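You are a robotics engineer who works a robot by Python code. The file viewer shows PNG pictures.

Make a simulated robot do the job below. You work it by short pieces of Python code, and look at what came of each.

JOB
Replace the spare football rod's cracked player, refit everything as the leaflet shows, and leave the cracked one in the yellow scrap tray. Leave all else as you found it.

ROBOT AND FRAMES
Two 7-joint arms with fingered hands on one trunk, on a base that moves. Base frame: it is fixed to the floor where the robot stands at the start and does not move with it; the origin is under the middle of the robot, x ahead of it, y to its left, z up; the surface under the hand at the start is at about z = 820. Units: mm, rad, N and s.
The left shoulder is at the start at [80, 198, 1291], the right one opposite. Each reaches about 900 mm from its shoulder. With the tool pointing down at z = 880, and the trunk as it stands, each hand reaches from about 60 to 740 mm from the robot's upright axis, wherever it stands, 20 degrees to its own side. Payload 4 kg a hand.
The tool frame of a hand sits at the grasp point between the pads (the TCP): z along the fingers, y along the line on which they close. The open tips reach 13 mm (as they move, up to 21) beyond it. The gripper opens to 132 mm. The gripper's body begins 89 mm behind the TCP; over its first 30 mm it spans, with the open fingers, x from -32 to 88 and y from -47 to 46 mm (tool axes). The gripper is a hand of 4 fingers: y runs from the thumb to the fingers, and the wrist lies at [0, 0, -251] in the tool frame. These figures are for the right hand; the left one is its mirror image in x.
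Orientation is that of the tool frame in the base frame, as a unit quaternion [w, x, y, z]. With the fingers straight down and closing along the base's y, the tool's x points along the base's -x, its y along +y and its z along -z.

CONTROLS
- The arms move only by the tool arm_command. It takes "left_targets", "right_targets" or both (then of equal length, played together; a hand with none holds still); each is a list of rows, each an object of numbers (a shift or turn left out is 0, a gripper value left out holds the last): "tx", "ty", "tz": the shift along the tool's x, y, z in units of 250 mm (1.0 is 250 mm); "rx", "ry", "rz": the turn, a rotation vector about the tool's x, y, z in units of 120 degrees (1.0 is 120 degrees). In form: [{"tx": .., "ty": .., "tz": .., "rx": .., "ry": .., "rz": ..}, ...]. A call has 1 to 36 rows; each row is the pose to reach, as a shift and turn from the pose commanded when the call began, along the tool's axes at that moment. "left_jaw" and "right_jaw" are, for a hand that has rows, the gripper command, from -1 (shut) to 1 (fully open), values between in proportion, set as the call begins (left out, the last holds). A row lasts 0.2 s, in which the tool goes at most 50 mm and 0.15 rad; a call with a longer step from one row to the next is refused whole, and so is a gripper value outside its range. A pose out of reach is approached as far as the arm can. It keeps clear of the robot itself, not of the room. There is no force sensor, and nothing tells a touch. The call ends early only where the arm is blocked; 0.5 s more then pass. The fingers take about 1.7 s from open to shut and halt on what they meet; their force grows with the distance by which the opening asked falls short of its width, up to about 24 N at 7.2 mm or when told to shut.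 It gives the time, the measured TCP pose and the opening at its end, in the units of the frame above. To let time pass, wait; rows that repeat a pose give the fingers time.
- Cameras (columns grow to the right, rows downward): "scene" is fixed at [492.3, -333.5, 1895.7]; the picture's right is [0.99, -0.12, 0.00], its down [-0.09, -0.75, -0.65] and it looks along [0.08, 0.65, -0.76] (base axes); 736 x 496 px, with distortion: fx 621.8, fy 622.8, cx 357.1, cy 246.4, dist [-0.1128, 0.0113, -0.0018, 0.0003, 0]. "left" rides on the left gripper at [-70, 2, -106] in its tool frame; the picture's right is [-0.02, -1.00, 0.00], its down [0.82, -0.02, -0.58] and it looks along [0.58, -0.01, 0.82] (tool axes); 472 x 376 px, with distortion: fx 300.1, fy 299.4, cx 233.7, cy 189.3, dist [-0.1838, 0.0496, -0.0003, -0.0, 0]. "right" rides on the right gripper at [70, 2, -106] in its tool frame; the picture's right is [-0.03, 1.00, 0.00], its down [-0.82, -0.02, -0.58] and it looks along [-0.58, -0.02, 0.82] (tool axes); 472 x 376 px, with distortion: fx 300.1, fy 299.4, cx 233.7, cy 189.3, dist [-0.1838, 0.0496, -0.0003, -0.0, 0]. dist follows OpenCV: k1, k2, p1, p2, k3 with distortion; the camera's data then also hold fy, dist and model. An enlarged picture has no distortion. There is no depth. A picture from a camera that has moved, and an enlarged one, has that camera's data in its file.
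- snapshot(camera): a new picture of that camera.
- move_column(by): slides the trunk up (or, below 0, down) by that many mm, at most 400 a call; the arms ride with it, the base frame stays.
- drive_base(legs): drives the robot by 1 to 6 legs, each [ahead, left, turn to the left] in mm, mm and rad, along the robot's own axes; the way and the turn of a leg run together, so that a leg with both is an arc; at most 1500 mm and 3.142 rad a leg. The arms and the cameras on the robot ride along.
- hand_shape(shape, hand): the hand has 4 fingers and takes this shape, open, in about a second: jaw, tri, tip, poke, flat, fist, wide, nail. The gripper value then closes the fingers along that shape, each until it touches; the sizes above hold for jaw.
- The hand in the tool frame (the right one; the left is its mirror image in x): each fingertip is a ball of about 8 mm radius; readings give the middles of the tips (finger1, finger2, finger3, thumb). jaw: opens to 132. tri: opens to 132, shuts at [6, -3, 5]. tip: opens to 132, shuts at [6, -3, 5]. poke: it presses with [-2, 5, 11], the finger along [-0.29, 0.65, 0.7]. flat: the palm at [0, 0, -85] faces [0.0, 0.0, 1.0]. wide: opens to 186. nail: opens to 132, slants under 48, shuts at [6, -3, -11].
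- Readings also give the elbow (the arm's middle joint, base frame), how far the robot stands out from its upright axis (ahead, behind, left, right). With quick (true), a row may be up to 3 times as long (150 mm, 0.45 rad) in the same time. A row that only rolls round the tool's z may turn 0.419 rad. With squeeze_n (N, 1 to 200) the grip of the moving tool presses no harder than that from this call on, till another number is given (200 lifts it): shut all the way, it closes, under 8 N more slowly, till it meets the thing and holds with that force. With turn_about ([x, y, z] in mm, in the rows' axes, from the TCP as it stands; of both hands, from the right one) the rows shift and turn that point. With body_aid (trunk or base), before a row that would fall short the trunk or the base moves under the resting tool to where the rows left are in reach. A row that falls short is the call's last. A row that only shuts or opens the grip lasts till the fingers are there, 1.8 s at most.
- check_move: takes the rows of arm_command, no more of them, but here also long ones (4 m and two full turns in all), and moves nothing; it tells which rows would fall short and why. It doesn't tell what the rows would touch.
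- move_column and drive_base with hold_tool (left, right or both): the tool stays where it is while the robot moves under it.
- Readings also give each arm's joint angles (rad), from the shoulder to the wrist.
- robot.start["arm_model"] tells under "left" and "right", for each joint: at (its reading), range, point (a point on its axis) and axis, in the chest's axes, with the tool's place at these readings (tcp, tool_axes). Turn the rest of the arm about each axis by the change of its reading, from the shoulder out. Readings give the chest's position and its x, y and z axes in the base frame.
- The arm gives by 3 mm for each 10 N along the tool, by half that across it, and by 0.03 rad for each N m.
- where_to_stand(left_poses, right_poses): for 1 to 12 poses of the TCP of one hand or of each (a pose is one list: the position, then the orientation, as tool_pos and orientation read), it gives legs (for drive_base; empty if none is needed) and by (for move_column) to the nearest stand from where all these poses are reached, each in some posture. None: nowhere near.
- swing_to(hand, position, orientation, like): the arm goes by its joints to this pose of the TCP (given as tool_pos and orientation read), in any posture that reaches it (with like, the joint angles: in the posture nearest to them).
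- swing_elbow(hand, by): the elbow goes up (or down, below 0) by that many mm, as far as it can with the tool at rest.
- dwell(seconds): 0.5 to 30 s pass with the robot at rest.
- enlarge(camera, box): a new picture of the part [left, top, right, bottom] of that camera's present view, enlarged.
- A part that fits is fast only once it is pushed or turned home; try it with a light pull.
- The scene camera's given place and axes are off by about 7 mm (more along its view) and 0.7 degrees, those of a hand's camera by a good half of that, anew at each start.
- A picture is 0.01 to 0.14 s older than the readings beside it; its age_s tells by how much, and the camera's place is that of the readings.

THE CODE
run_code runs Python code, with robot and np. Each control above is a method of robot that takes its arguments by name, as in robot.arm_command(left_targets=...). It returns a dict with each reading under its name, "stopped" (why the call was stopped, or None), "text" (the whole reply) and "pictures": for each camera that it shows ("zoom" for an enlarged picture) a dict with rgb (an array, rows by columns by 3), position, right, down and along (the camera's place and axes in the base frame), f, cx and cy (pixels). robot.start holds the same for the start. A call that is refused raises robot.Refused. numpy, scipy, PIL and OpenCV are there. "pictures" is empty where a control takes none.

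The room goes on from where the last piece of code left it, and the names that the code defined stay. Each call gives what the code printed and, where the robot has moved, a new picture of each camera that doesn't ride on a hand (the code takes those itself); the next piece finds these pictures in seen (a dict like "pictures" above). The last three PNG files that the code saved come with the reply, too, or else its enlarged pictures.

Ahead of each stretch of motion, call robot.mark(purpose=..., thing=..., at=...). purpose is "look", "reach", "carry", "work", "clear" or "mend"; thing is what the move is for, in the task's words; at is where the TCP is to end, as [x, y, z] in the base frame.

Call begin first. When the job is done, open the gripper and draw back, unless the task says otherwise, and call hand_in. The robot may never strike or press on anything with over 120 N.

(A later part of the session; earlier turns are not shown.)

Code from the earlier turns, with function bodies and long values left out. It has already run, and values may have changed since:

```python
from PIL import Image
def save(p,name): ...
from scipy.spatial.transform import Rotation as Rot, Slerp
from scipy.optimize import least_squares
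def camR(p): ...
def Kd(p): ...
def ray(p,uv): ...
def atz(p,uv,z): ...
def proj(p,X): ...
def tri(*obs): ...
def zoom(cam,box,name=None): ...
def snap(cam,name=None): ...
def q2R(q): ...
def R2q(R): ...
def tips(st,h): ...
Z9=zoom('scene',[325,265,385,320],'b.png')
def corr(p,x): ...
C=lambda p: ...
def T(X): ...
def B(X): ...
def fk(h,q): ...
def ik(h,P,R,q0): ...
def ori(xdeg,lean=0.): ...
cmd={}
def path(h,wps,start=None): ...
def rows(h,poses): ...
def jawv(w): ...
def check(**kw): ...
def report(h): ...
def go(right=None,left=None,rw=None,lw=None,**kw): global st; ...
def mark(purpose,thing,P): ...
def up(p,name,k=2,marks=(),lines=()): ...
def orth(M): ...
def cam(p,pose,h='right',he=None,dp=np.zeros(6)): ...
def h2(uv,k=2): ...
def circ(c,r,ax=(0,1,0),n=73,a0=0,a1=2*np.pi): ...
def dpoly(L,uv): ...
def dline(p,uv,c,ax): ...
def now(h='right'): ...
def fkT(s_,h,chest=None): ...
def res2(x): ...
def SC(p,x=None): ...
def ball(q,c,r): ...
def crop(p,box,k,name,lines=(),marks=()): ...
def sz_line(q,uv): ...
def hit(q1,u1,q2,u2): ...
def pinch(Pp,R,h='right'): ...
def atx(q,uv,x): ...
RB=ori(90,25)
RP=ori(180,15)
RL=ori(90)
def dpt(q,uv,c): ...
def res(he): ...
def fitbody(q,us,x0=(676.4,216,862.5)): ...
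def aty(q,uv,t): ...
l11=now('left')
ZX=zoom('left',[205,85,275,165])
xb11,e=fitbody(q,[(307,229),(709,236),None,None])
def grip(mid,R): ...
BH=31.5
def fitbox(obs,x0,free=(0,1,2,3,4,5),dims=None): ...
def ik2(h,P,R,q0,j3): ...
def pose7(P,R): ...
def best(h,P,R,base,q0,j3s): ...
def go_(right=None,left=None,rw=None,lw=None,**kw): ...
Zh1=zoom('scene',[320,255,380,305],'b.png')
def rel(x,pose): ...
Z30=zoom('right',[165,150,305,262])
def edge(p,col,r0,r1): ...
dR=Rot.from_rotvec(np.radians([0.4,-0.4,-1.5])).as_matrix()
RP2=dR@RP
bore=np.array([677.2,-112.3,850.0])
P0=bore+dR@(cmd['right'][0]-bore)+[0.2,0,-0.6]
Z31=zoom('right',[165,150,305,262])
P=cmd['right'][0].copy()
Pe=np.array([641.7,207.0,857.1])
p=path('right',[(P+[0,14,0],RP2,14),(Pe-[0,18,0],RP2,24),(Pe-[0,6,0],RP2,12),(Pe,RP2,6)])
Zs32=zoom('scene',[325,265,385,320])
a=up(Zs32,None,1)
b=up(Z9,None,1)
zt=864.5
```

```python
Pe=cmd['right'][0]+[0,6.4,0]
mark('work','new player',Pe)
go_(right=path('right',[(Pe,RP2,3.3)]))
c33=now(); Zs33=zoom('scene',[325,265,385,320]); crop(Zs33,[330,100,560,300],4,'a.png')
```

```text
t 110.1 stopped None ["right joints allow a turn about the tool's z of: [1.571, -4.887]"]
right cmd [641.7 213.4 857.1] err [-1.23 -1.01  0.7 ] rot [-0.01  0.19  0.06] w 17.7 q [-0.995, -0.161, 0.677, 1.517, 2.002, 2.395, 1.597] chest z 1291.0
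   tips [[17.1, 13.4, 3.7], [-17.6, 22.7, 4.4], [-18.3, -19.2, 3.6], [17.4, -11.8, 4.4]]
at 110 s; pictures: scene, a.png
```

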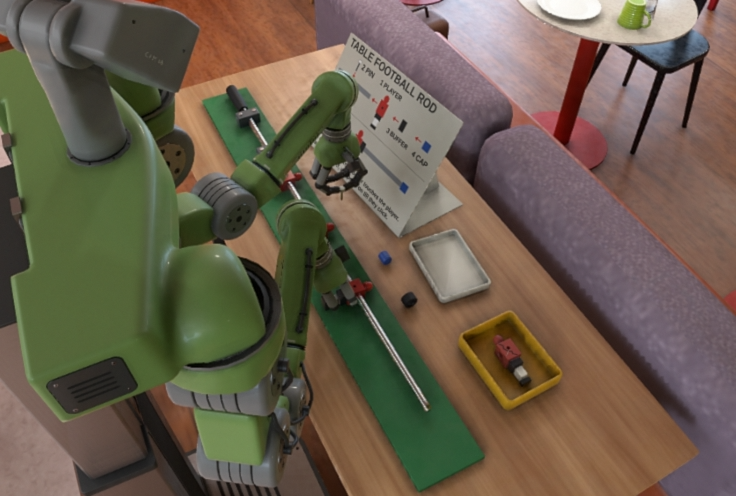

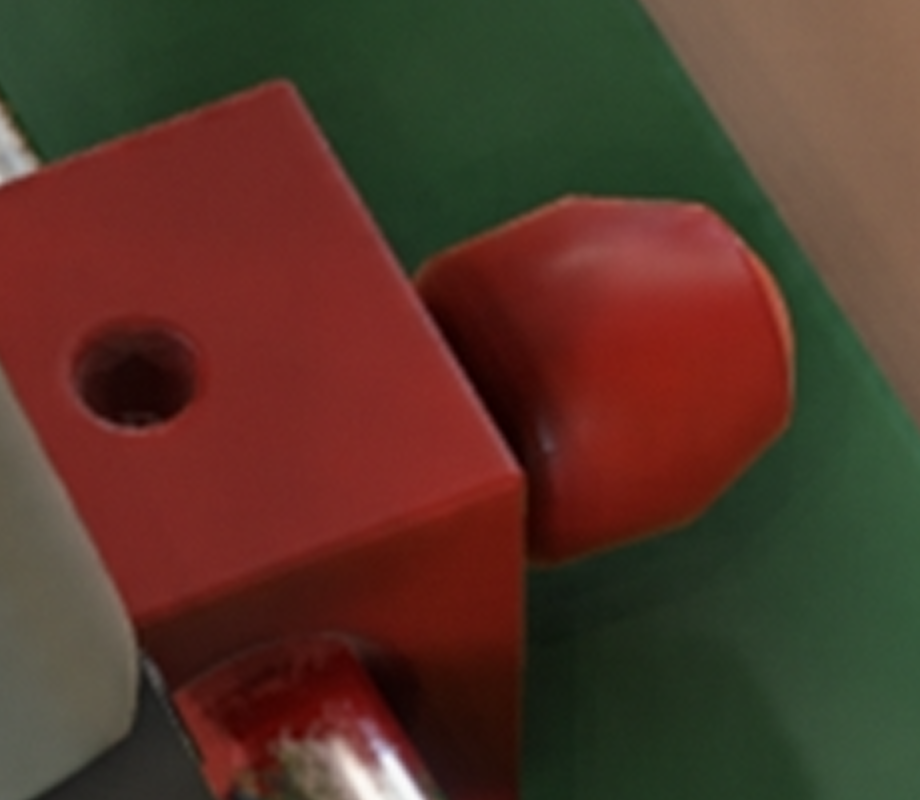

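```python
mark('clear','new player',cmd['right'][0])
go_(right=[now()]*4,rw=48)
c34=now(); Zs34=zoom('scene',[325,265,385,320]); crop(Zs34,[330,100,560,300],4,'a.png'); R34=snap('right','r.png')
Zpin5=zoom('left',[205,85,275,165]); up(Zpin5,'c.png',2)
```

```text
t 112.0 stopped None ["right joints allow a turn about the tool's z of: [1.571, -4.887]"]
right cmd [641.7 213.4 857.1] err [-1.75 -1.25 -0.5 ] rot [0.12 0.28 0.08] w 48.9 q [-0.993, -0.161, 0.675, 1.517, 2.005, 2.393, 1.597] chest z 1290.9
   tips [[17.7, 31.9, 4.7], [-18.5, 33.1, 5.2], [-18.9, -32.4, 4.7], [17.6, -30.6, 5.3]]
at 112 s; pictures: scene, a.png, r.png, c.png
```

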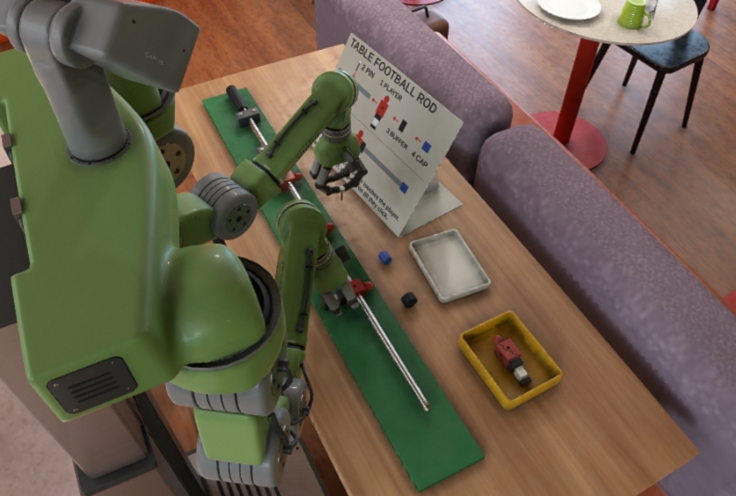

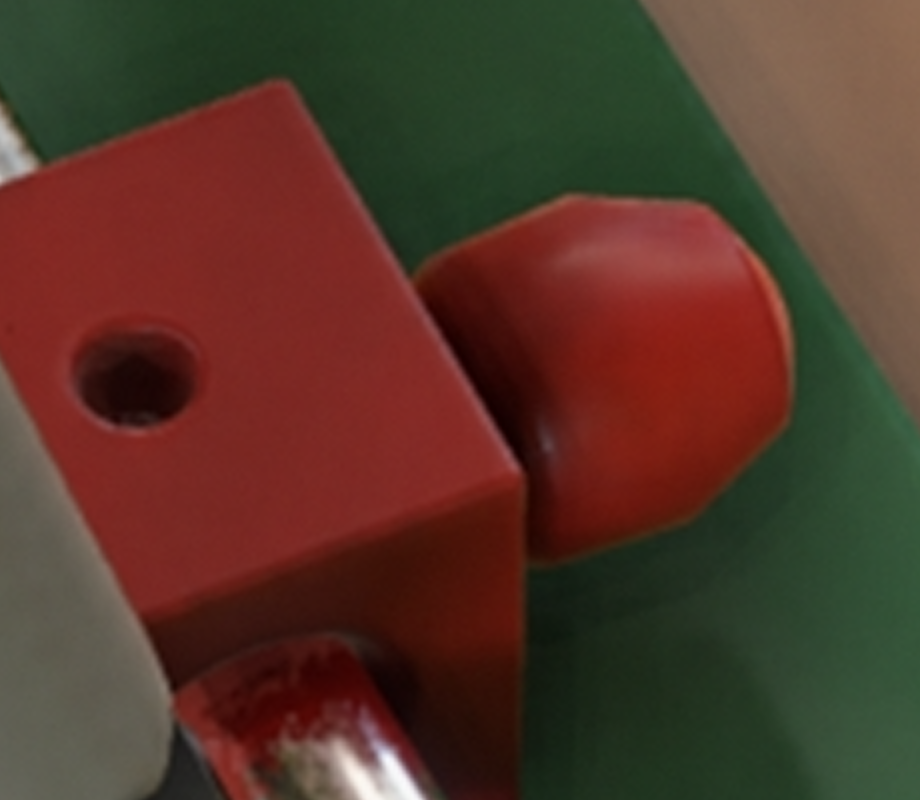

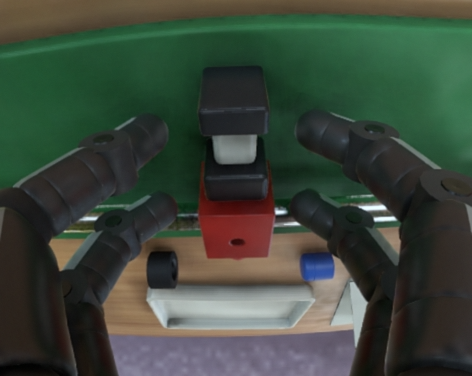

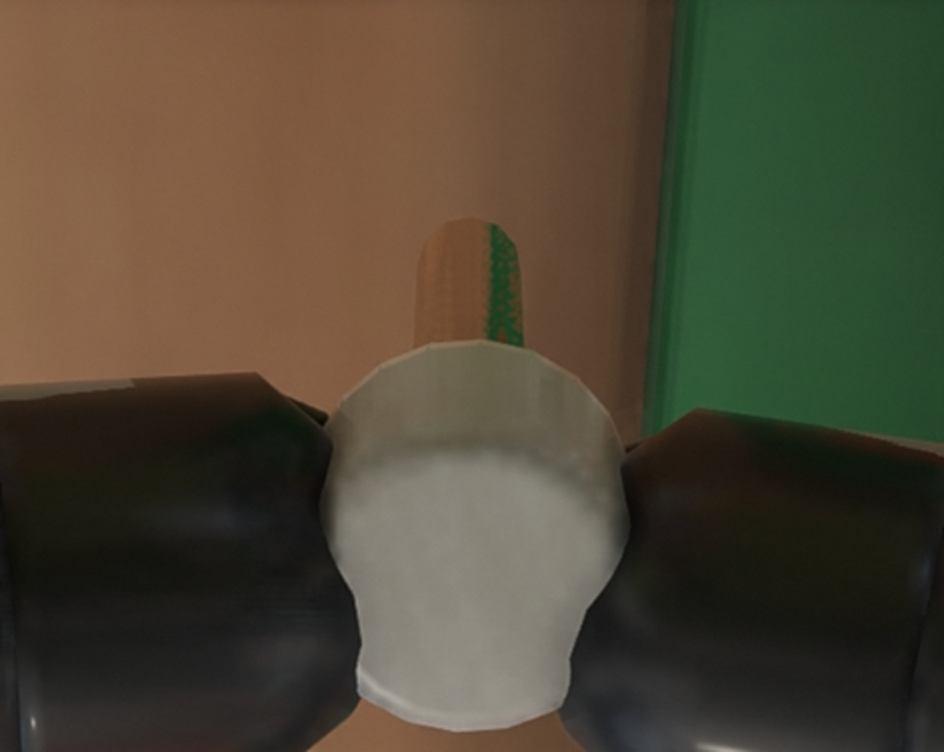

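```python
P=cmd['right'][0].copy()
pr=path('right',[(P+[-6,0,42],RP2,21),((700,20,910),ori(135,15),32,0.14),((750,-50,905),RB,30,0.14)])
pl=[now('left')]*6+path('left',[((690,275,920),RL,28),((678.5,236,908),RL,20),((678.5,233.4,899),RL,9)])
n=max(len(pr),len(pl)); pr+=[pr[-1]]*(n-len(pr)); pl+=[pl[-1]]*(n-len(pl)); print(n)
for a,b in zip(pr,pl): print(a[0].round(0),(a[0]+a[1]@[0,0,-251]).round(0),b[0].round(0))
check(right=pr,left=pl)
```

```text
18
[640. 213. 871.] [ 573.  213. 1113.] [745. 435. 925.]
[638. 213. 885.] [ 571.  213. 1127.] [745. 435. 925.]
[636. 213. 899.] [ 569.  213. 1141.] [745. 435. 925.]
[645. 186. 901.] [ 579.  193. 1143.] [745. 435. 925.]
[654. 158. 902.] [ 590.  173. 1144.] [745. 435. 925.]
[663. 131. 904.] [ 601.  152. 1146.] [745. 435. 925.]
[672. 103. 905.] [ 613.  131. 1148.] [737. 412. 924.]
[682.  75. 907.] [ 626.  110. 1149.] [729. 389. 924.]
[691.  48. 908.] [ 640.   88. 1151.] [721. 366. 923.]
[700.  20. 910.] [ 654.   66. 1152.] [714. 344. 922.]
[708.   8. 909.] [ 666.   67. 1150.] [706. 321. 921.]
[717.  -3. 908.] [ 680.   67. 1147.] [698. 298. 921.]
[725. -15. 908.] [ 696.   66. 1143.] [690. 275. 920.]
[733. -27. 907.] [ 713.   64. 1140.] [686. 262. 916.]
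[742. -38. 906.] [ 731.   61. 1136.] [682. 249. 912.]
[750. -50. 905.] [ 750.   56. 1132.] [678. 236. 908.]
[750. -50. 905.] [ 750.   56. 1132.] [678. 235. 904.]
[750. -50. 905.] [ 750.   56. 1132.] [678. 233. 899.]
every row is in reach
left fingertips at the last pose, as now bent (base frame): [[571.0, 437.0, 911.0], [554.0, 469.0, 912.0], [544.0, 466.0, 912.0], [551.0, 430.0, 912.0]]
right fingertips at the last pose, as now bent (base frame): [[745.0, 237.0, 893.0], [758.0, 207.0, 908.0], [697.0, 184.0, 909.0], [686.0, 215.0, 893.0]]
at 112 s; pictures: scene
```

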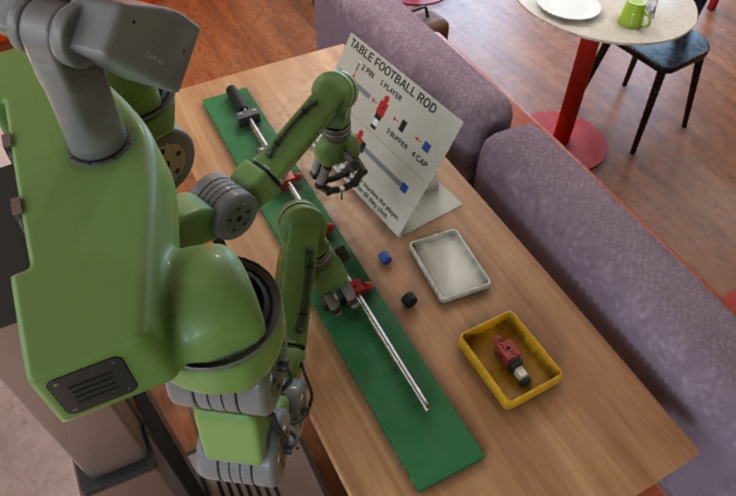

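```python
pr=path('right',[(P+[-6,0,42],RP2,21),((700,5,910),ori(135,15),33,0.14),((750,-70,905),RB,30,0.14)])
n=max(len(pr),len(pl)); pr+=[pr[-1]]*(n-len(pr))
mark('carry','pin',(678.5,233.4,899))
go_(right=pr,left=pl)
l14=now('left'); ZW2=zoom('left',[165,30,310,180]); up(ZW2,'a.png',2); ZX2=zoom('left',[205,85,275,165]); up(ZX2,'b.png',2); LL14=snap('left','l.png')
```

```text
t 116.1 stopped None ["left joints allow a turn about the tool's z of: [4.363, -1.745]", "right joints allow a turn about the tool's z of: [0.873, -5.411]"]
right cmd [750. -70. 905.] err [-2.61  0.17  0.2 ] rot [0.04 0.1  0.12] w 48.9 q [-0.356, -0.284, 1.196, 1.042, 1.358, 2.88, 1.977] chest z 1288.0
   tips [[17.7, 31.9, 4.7], [-18.5, 33.1, 5.2], [-18.9, -32.4, 4.7], [17.6, -30.6, 5.3]]
left cmd [678.5 233.4 899. ] err [ 0.08 -1.84  1.9 ] rot [0.03 0.16 0.06] w 2.5 q [-0.194, -0.799, 1.531, 1.225, 1.031, -2.562, 1.227] chest z 1288.0
   tips [[-18.4, 9.8, -11.0], [17.4, 6.1, -11.8], [18.3, -5.7, -12.2], [-18.3, -11.7, -11.4]]
at 116 s; pictures: scene, a.png, b.png, l.png
```

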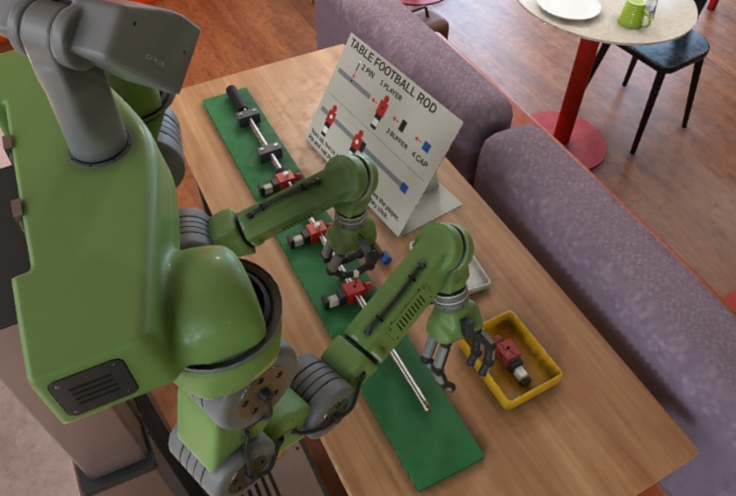

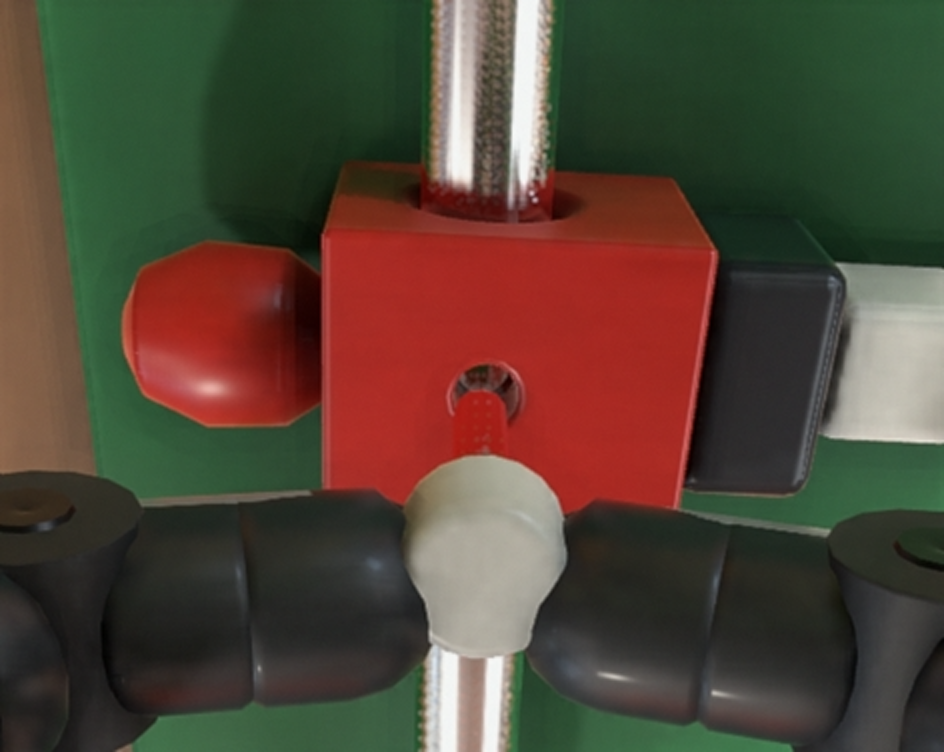

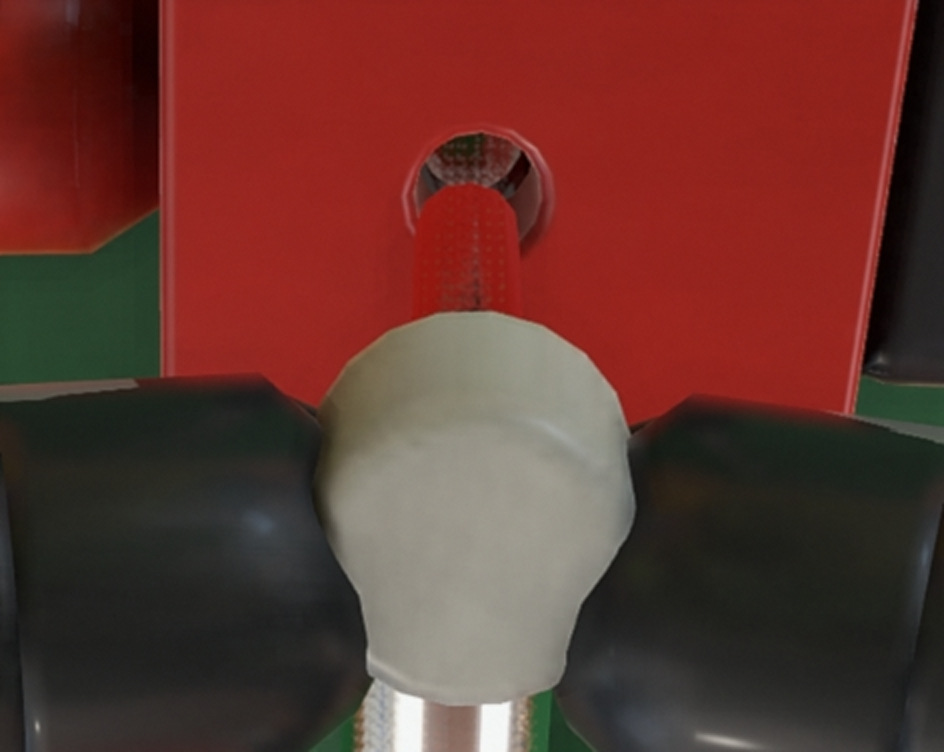

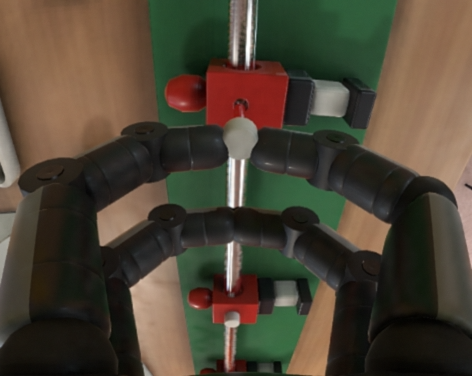

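```python
Zs35=zoom('scene',[325,255,385,310]); crop(Zs35,[280,100,510,330],4,'a.png')
q=cam(ZW2,l14,'left'); xb14,e=fitbody(q,[(321,234),(718,248),None,None]); print(xb14,e)
q2=cam(ZX2,l14,'left'); print('hole',atz(q2,h2((477,195)),xb14[2]))
q1=cam(ZX,l11,'left'); print('ref hole',atz(q1,h2((459,178)),xb11[2]),xb11)
for L in (24,26,28,30):
    # head underside is 5.7 below the ball centres
    z1=l11[0][2]+11.5-5.7; z2=l14[0][2]+11.5-5.7
    print(L,'ref head',atz(q1,h2((481,362)),z1)+[0,6.5,0],'tip',atz(q1,h2((460,237)),z1-L+.5)+[0,1.3,0],'| now head',atz(q2,h2((475,311)),z2)+[0,6.5,0],'tip',atz(q2,h2((468,184)),z2-L+.5)+[0,1.3,0])
```

```text
[673.93 216.37 863.05] [-0.   0.5  0.  -0.5]
hole [676.6  216.11 863.05]
ref hole [677.63 214.82 862.65] [675.14 215.34 862.65]
24 ref head [677.62 214.74 903.2 ] tip [677.94 213.1  879.7 ] | now head [677.93 212.68 904.8 ] tip [677.67 210.59 881.3 ]
26 ref head [677.62 214.74 903.2 ] tip [677.89 213.83 877.7 ] | now head [677.93 212.68 904.8 ] tip [677.61 211.27 879.3 ]
28 ref head [677.62 214.74 903.2 ] tip [677.83 214.55 875.7 ] | now head [677.93 212.68 904.8 ] tip [677.55 211.96 877.3 ]
30 ref head [677.62 214.74 903.2 ] tip [677.77 215.28 873.7 ] | now head [677.93 212.68 904.8 ] tip [677.49 212.64 875.3 ]
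at 116 s; pictures: a.png
```

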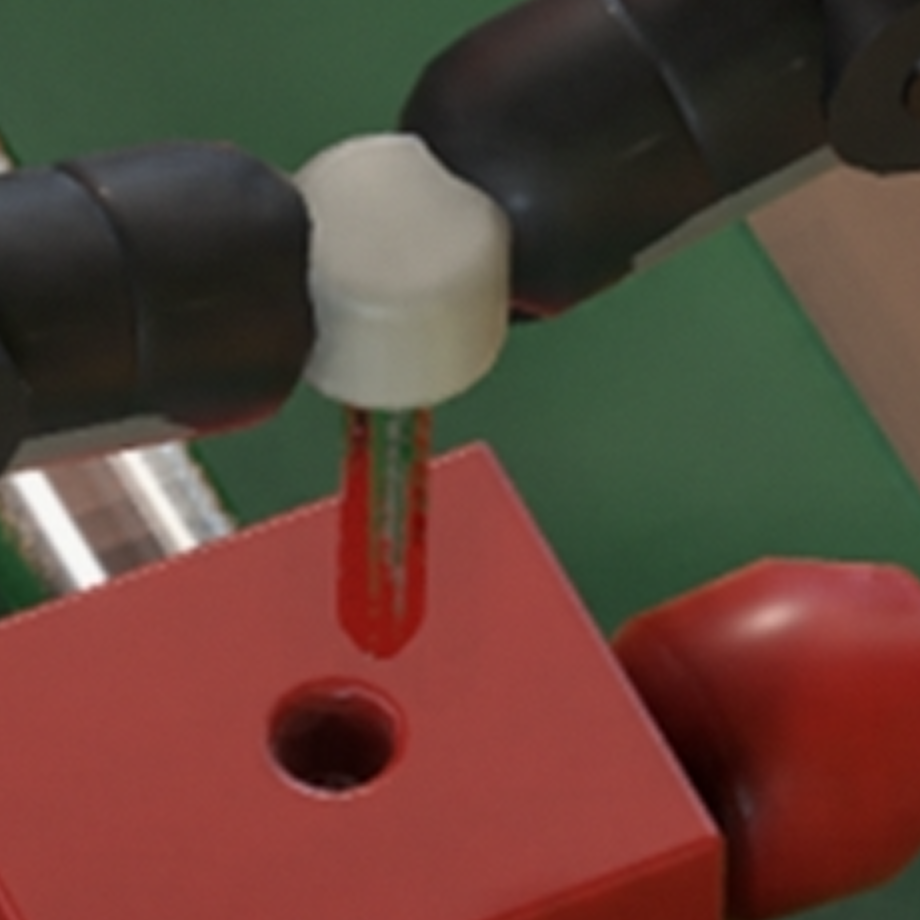

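```python
def c4x(uv,box,k=4): return np.array(box[:2])+(np.array(uv)+.5)/k-.5
box=[280,100,510,330]
qs=SC(Zs35); hs=atz(qs,c4x((336,737),box),864.5); hl=atz(q2,h2((477,195)),xb14[2]); qs['position']=qs['position']+hl-hs
tipP,e=tri((qs,c4x((381,645),box)),(q2,h2((468,205)))); print('tip',tipP,e,'tip-hole',tipP-hl)
hdP,e=tri((qs,c4x((403,218),box)),(q2,h2((474,553)))); print('head top',hdP,e,'head-hole',hdP-hl, 'len',np.linalg.norm(hdP-tipP))
```

```text
tip [677.5  212.11 875.92] [0.06, 0.06] tip-hole [ 0.9  -4.   12.88]
head top [678.12 210.39 916.51] [0.25, 0.25] head-hole [ 1.52 -5.73 53.46] len 40.62477481550995
at 116 s; pictures: none, as the robot has not moved
```

```python
Pe=cmd['left'][0]+[-0.9,4.2,-10.5]
mark('carry','pin',Pe)
go_(left=path('left',[(Pe+[0,0,3],RL,10),(Pe,RL,4)]))
l15=now('left'); ZX3=zoom('left',[205,85,275,165]); up(ZX3,'b.png',2); Zs36=zoom('scene',[325,255,385,310]); crop(Zs36,box,4,'a.png')
```

```text
t 117.0 stopped None ["left joints allow a turn about the tool's z of: [4.363, -1.92]"]
left cmd [677.6 237.6 888.5] err [-1.58 -3.17  2.7 ] rot [0.03 0.16 0.06] w 2.5 q [-0.18, -0.794, 1.484, 1.251, 1.005, -2.527, 1.187] chest z 1288.0
   tips [[-18.4, 9.8, -11.0], [17.4, 6.1, -11.8], [17.7, -4.8, -10.5], [-17.7, -12.8, -10.6]]
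at 117 s; pictures: scene, b.png, a.png
```

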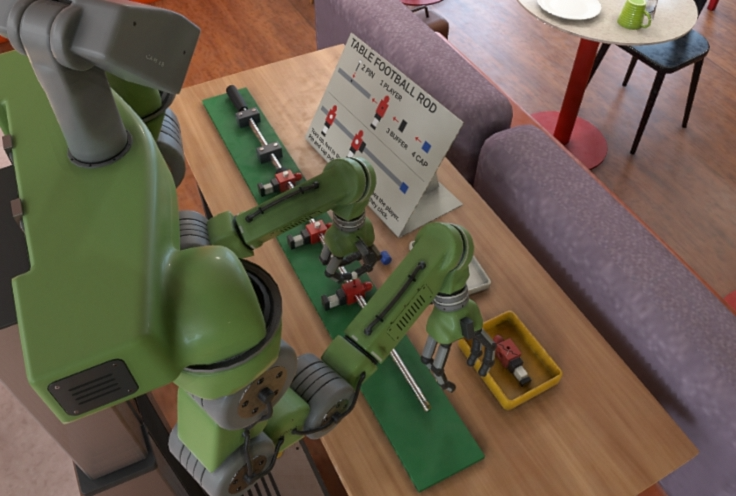

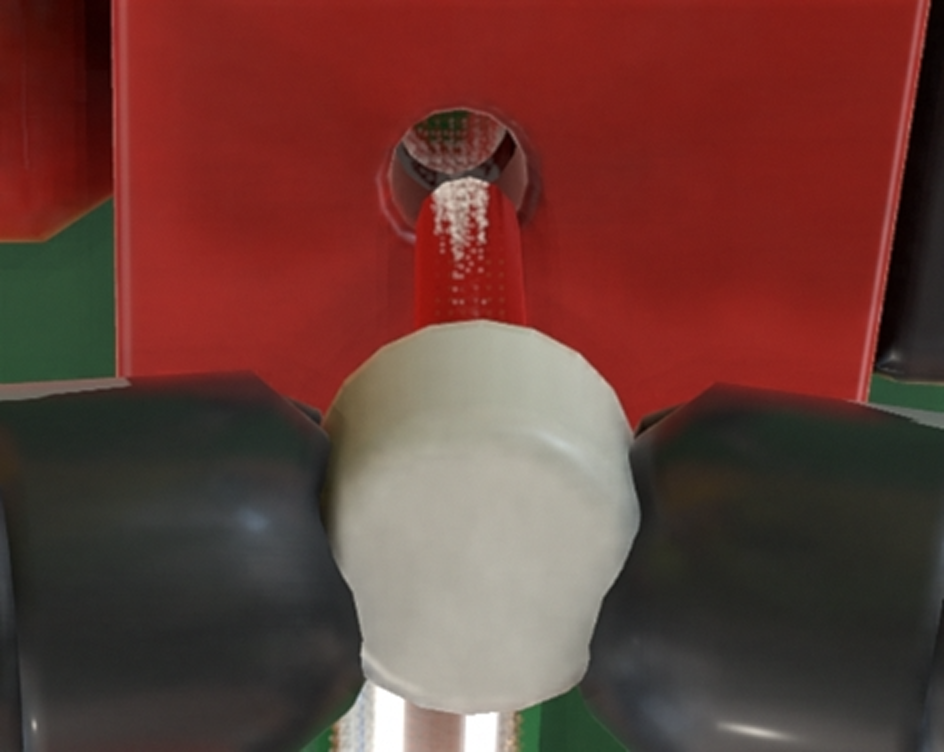

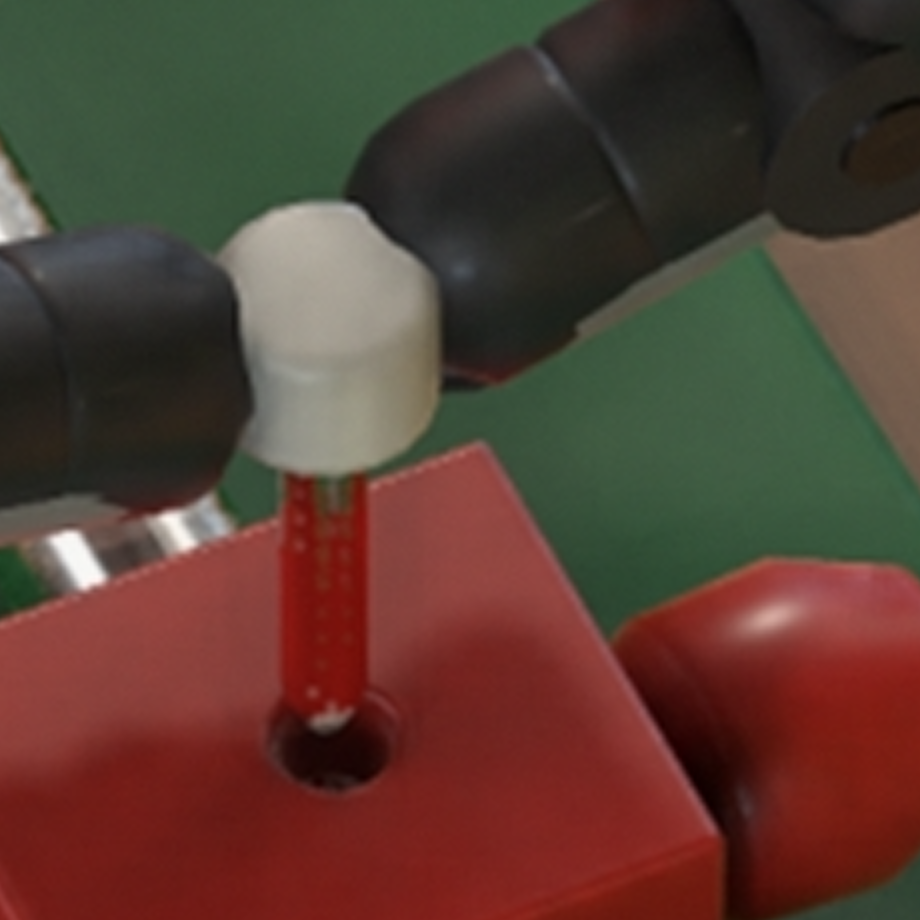

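```python
P=cmd['left'][0].copy(); Pe=P+[0.4,0,-17]
mark('work','pin',Pe)
go_(left=path('left',[(P+[0.4,0,-3],RL,4),(Pe,RL,3.5)]))
l16=now('left'); ZX4=zoom('left',[205,85,275,165]); up(ZX4,'b.png',2); Zs37=zoom('scene',[325,255,385,310]); crop(Zs37,box,4,'a.png')
```

```text
t 118.5 stopped None ["left joints allow a turn about the tool's z of: [4.363, -1.92]"]
left cmd [678.  237.6 871.5] err [ 0.05 -4.03  2.1 ] rot [0.03 0.16 0.06] w 3.4 q [-0.18, -0.764, 1.417, 1.26, 0.963, -2.47, 1.143] chest z 1288.0
   tips [[-17.6, 10.4, -12.0], [17.4, 6.1, -11.8], [18.1, -5.5, -12.0], [-18.5, -11.0, -12.0]]
at 118 s; pictures: scene, b.png, a.png
```

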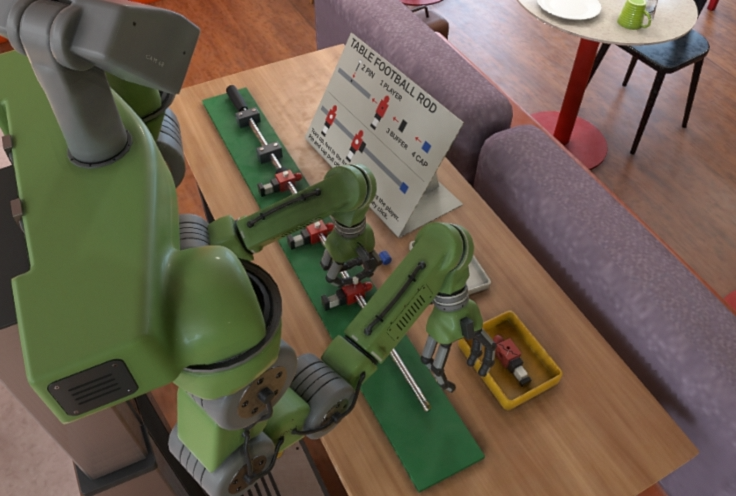

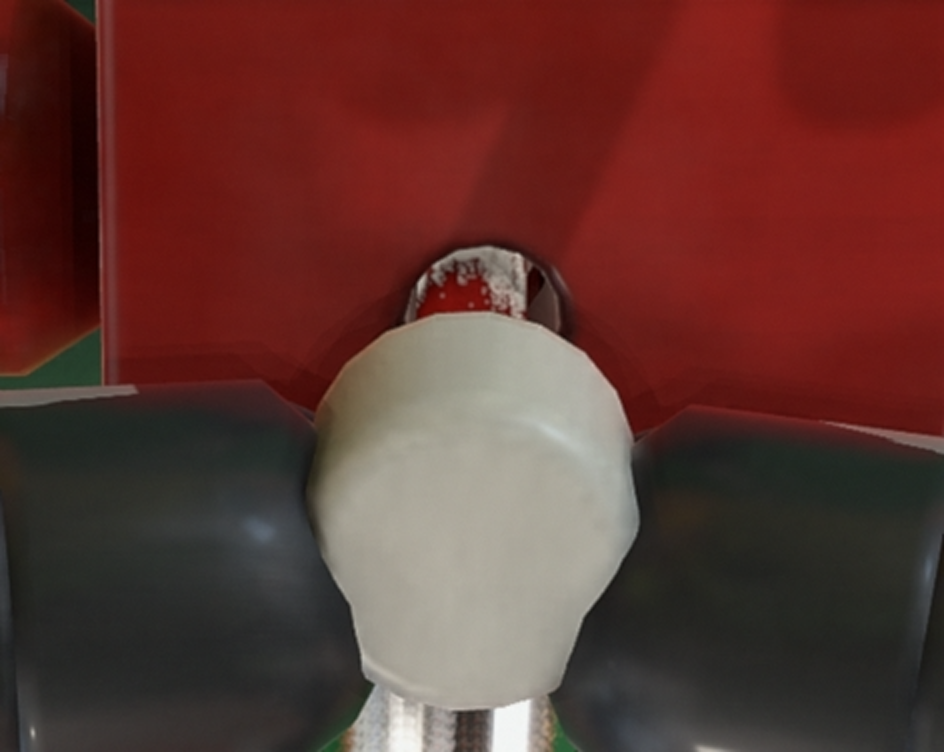

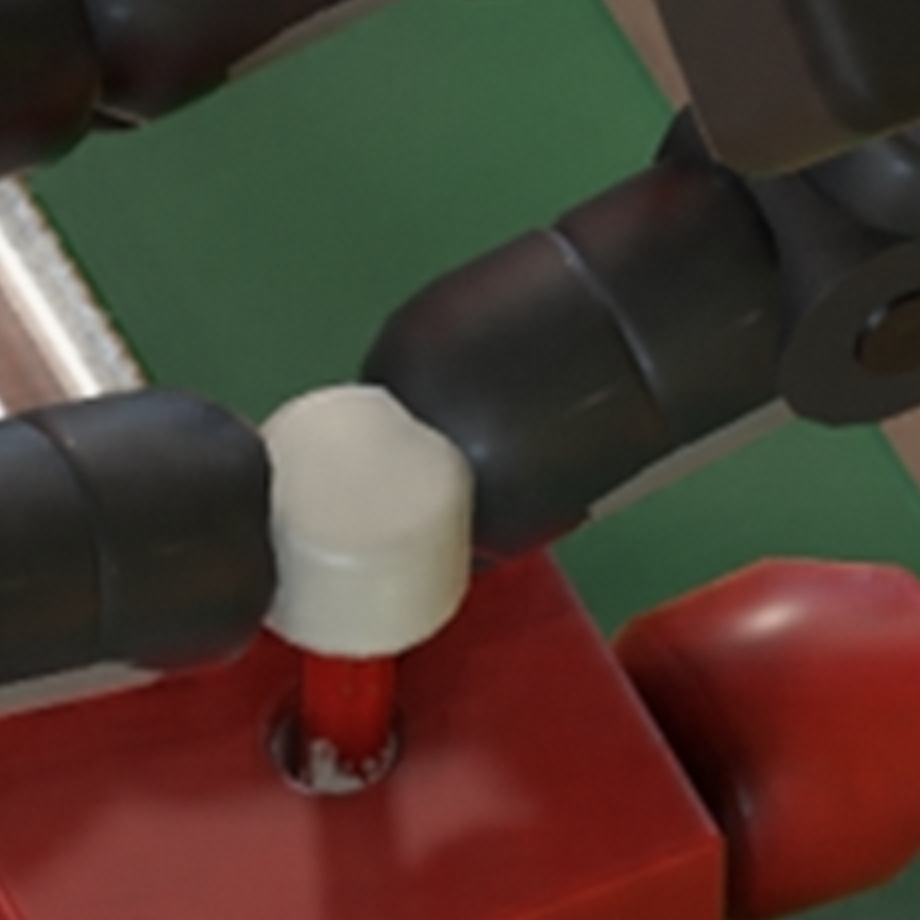

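```python
P=cmd['left'][0].copy(); Pe=P+[-0.6,0.6,-9]
mark('work','pin',Pe)
go_(left=path('left',[(P+[-0.6,0.6,-3],RL,4),(Pe,RL,3)]))
l17=now('left'); ZX5=zoom('left',[165,60,310,180]); up(ZX5,'b.png',2); Zs38=zoom('scene',[325,255,385,310]); crop(Zs38,box,4,'a.png')
```

```text
t 119.5 stopped None ["left joints allow a turn about the tool's z of: [4.363, -1.92]"]
left cmd [677.4 238.2 862.5] err [-1.61 -2.09  5.3 ] rot [-0.25 -0.04 -0.1 ] w 3.4 q [-0.176, -0.759, 1.391, 1.272, 0.944, -2.443, 1.119] chest z 1288.8
   tips [[-17.3, 9.2, -13.2], [17.4, 6.1, -11.8], [18.1, -5.5, -12.0], [-19.2, -11.3, -13.0]]
at 120 s; pictures: scene, b.png, a.png
```

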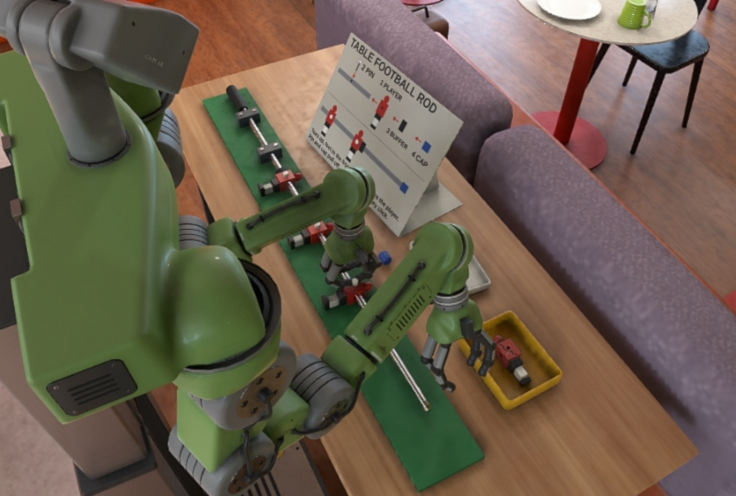

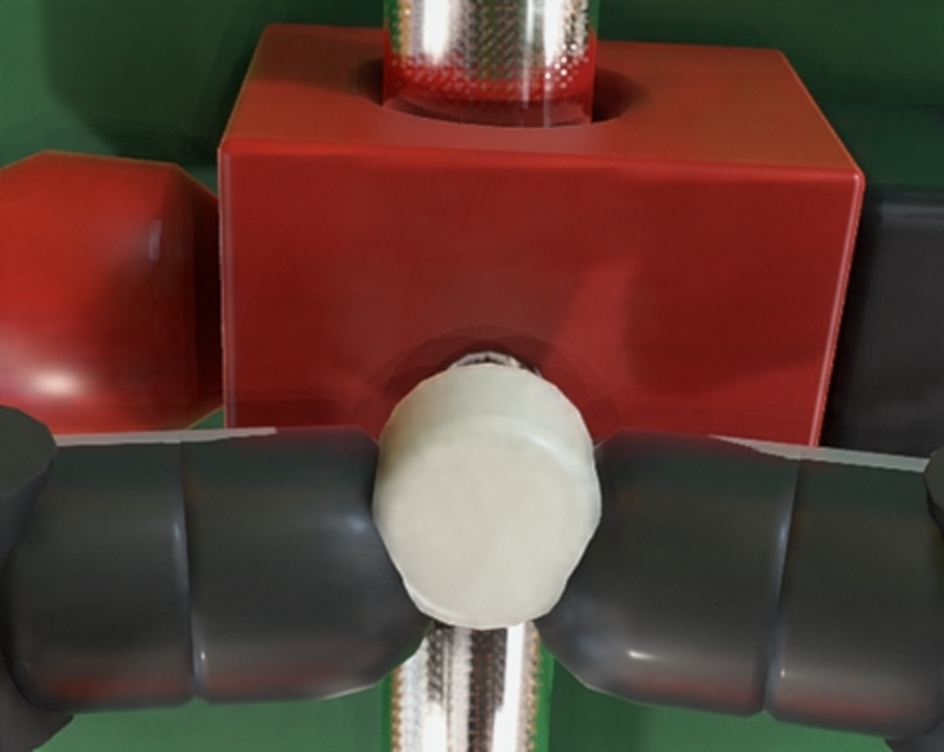

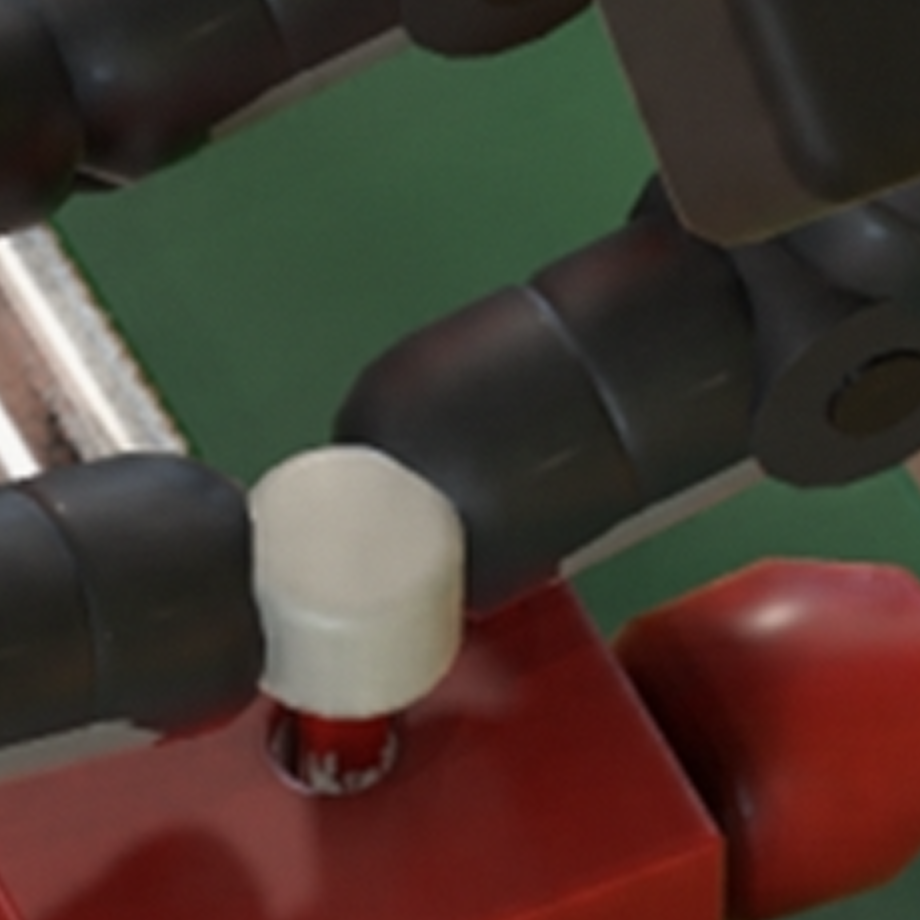

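```python
q5=cam(ZX5,l17,'left'); xb17,e=fitbody(q5,[(218,149),(866,176),None,None]); print(xb17,e)
x17=fitbox([(q5,(1,-1,1),(218,149)),(q5,(-1,-1,1),(866,176)),(q5,(1,-1,-1),(266,25)),(q5,(-1,-1,-1),(781,51))],[675,216,847,0,0,0],free=(0,1,2,5))
hl=x17[:3]+Rot.from_rotvec(x17[3:]).as_matrix()@[2.55,0,BH/2]; print('hole',hl,proj(q5,hl)*2+.5)
qs=SC(Zs38); hs=atz(qs,c4x((335.5,740),box),864.5); qs['position']=qs['position']+hl-hs
def f(x):
    ax=np.array([x[3],x[4],1]); ax/=np.linalg.norm(ax); c=hl+x[:3]
    A=proj(qs,circ(c,6.55,ax)); r=[dpoly(A,c4x(u,box))/.4 for u in [(350,718),(280,702),(420,698),(462,640)]]
    A=proj(qs,circ(c+9*ax,6.2,ax)); r+=[dpoly(A,c4x(u,box))/.4 for u in [(345,446),(290,458),(410,472),(455,512)]]
    A=proj(q5,circ(c,6.55,ax)); r+=[dpoly(A,h2(u))/.6 for u in [(485,364),(420,383),(550,385),(388,420),(585,425)]]
    A=proj(q5,circ(c+9*ax,6.3,ax)); r+=[dpoly(A,h2(u))/.6 for u in [(485,629),(425,612),(545,611),(374,515),(600,515)]]
    p=c-ax*x[2]/ax[2]; r+=[(proj(qs,p)[0]-c4x((345,740),box)[0])/.5]
    return np.array(r)
s=least_squares(f,[0,0,10,0,0],x_scale=[1,1,1,.05,.05]); print(s.x[:3],np.degrees(s.x[3:]),s.fun.round(1))
```

```text
[673.85 216.79 859.77] [-0.1  2.   0.1 -2. ]
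box [674.04 216.71 843.75] deg [ 0.    0.   -0.84] res [ 0.3 -1.8 -0.4 -0.9 -1.3  2.2  1.3  1.2]
hole [676.59 216.67 859.5 ] [485.98 407.42]
[ 0.51 -0.46 11.27] [-1.42 -7.88] [ 3.8  1.8  1.9 -0.8 -0.4 -1.9  5.1 -0.1  0.6  0.5 -0.4  2.5 -2.4  1.2  0.8  2.9  0.3  3.2 -2.8]
at 120 s; pictures: none, as the robot has not moved
```

```python
ZX6=zoom('left',[205,85,275,165]); up(ZX6,'b.png',2)
print('vertical in scene',(proj(qs,hl+[0,0,30])-proj(qs,hl))*4/30,'s',(proj(qs,hl+[1,0,0])-proj(qs,hl))*4,'t',(proj(qs,hl+[0,1,0])-proj(qs,hl))*4)
Zs39=zoom('scene',[335,272,370,302]); save(Zs39,'a.png')
# free pin, two views
qq=SC(Zs36); q3=cam(ZX3,l15,'left'); h3=atz(q3,h2((459,180)),862.5); qq['position']=qq['position']+h3-atz(qq,c4x((336,737),box),864.5)
print('tip',tri((qq,c4x((326,718),box)),(q3,h2((465,200))))[0]-h3,'head bottom',tri((qq,c4x((326,473-84),box)),(q3,h2((481,321+150))))[0]-h3)
```

```text
vertical in scene [ -0.14 -10.8 ] s [15.85 -6.35] t [ -7.81 -12.67]
tip [-0.31  0.57  1.28] head bottom [-0.31  0.54 31.99]
at 120 s; pictures: b.png, a.png
```

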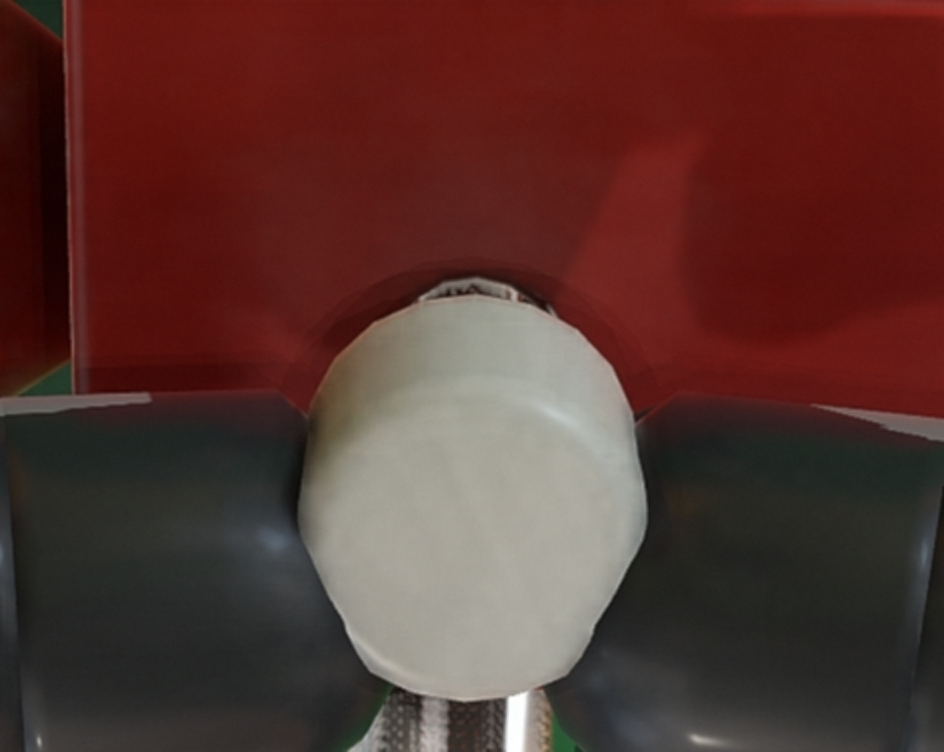

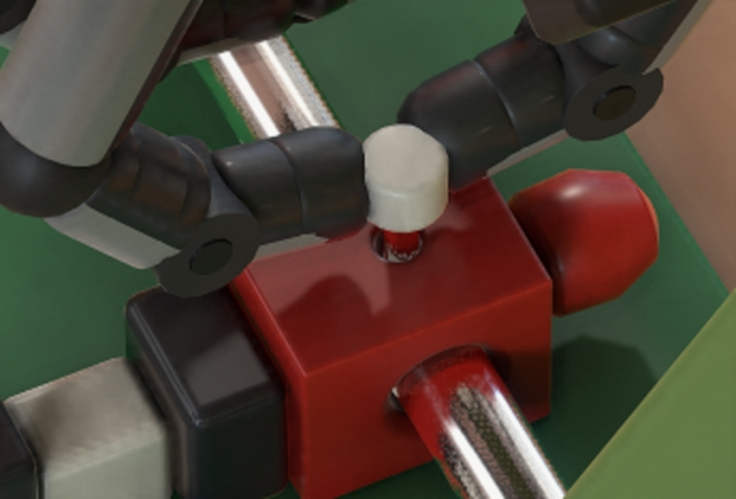

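```python
q6=cam(ZX6,l17,'left'); hl=atz(q6,h2((476,277)),859.6)+[0,3.6,0]; print(hl)
qs=SC(Zs38); qs['position']=qs['position']+hl-atz(qs,c4x((335.5,738),box),864.5)
def f(x):
    c=hl+x[:3]
    A=proj(qs,circ(c,6.55,(0,0,1))); r=[dpoly(A,c4x(u,box))/.4 for u in [(350,718),(280,702),(420,698),(465,635)]]
    A=proj(q6,circ(c,6.55,(0,0,1))); r+=[dpoly(A,h2(u))/.6 for u in [(474,294),(380,320),(570,325),(330,360),(620,375)]]
    return np.array(r)
s=least_squares(f,[0,0,10]); print(s.x,s.fun.round(1))
```

```text
[676.54 216.52 859.6 ]
[ 0.39 -0.66 11.23] [-0.5 -0.2 -1.4 -2.5  0.5  1.7  0.9 -0.7 -1.4]
at 120 s; pictures: none, as the robot has not moved
```

```python
P=cmd['left'][0].copy()
mark('clear','pin',(677.2,234.4,885))
go_(left=[(P+[0,0,3.2],RL)]*4+path('left',[((677.2,236,876),RL,11),((677.2,234.4,885),RL,10)],start=(P+[0,0,3.2],RL)),lw=22)
mark('reach','pin',(677.2,234.4,885))
go_(left=[now('left')]*2,lw=0)
l18=now('left'); ZX7=zoom('left',[165,60,310,180]); up(ZX7,'b.png',2); Zs40=zoom('scene',[325,255,385,310]); crop(Zs40,box,4,'a.png')
```

```text
t 121.1 stopped None ["left joints allow a turn about the tool's z of: [4.363, -1.92]"]
left cmd [677.2 234.4 885. ] err [-1.18 -4.88  1.7 ] rot [ 0.03  0.16 -0.1 ] w 21.9 q [-0.192, -0.792, 1.482, 1.243, 0.988, -2.505, 1.182] chest z 1289.5
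   tips [[-17.3, 19.0, -11.5], [17.4, 18.7, -11.2], [18.0, -19.0, -10.9], [-18.3, -19.7, -10.8]]
t 122.8 stopped None ["left joints allow a turn about the tool's z of: [4.363, -1.92]"]
left cmd [677.2 234.4 885. ] err [-0.95 -4.54  1.5 ] rot [0.   0.   0.22] w 0.0 q [-0.192, -0.792, 1.482, 1.241, 0.988, -2.506, 1.182] chest z 1289.5
   tips [[-18.2, 5.4, -10.6], [17.9, 5.0, -11.1], [18.5, -5.5, -10.9], [-19.3, -6.0, -11.4]]
at 123 s; pictures: scene, b.png, a.png
```

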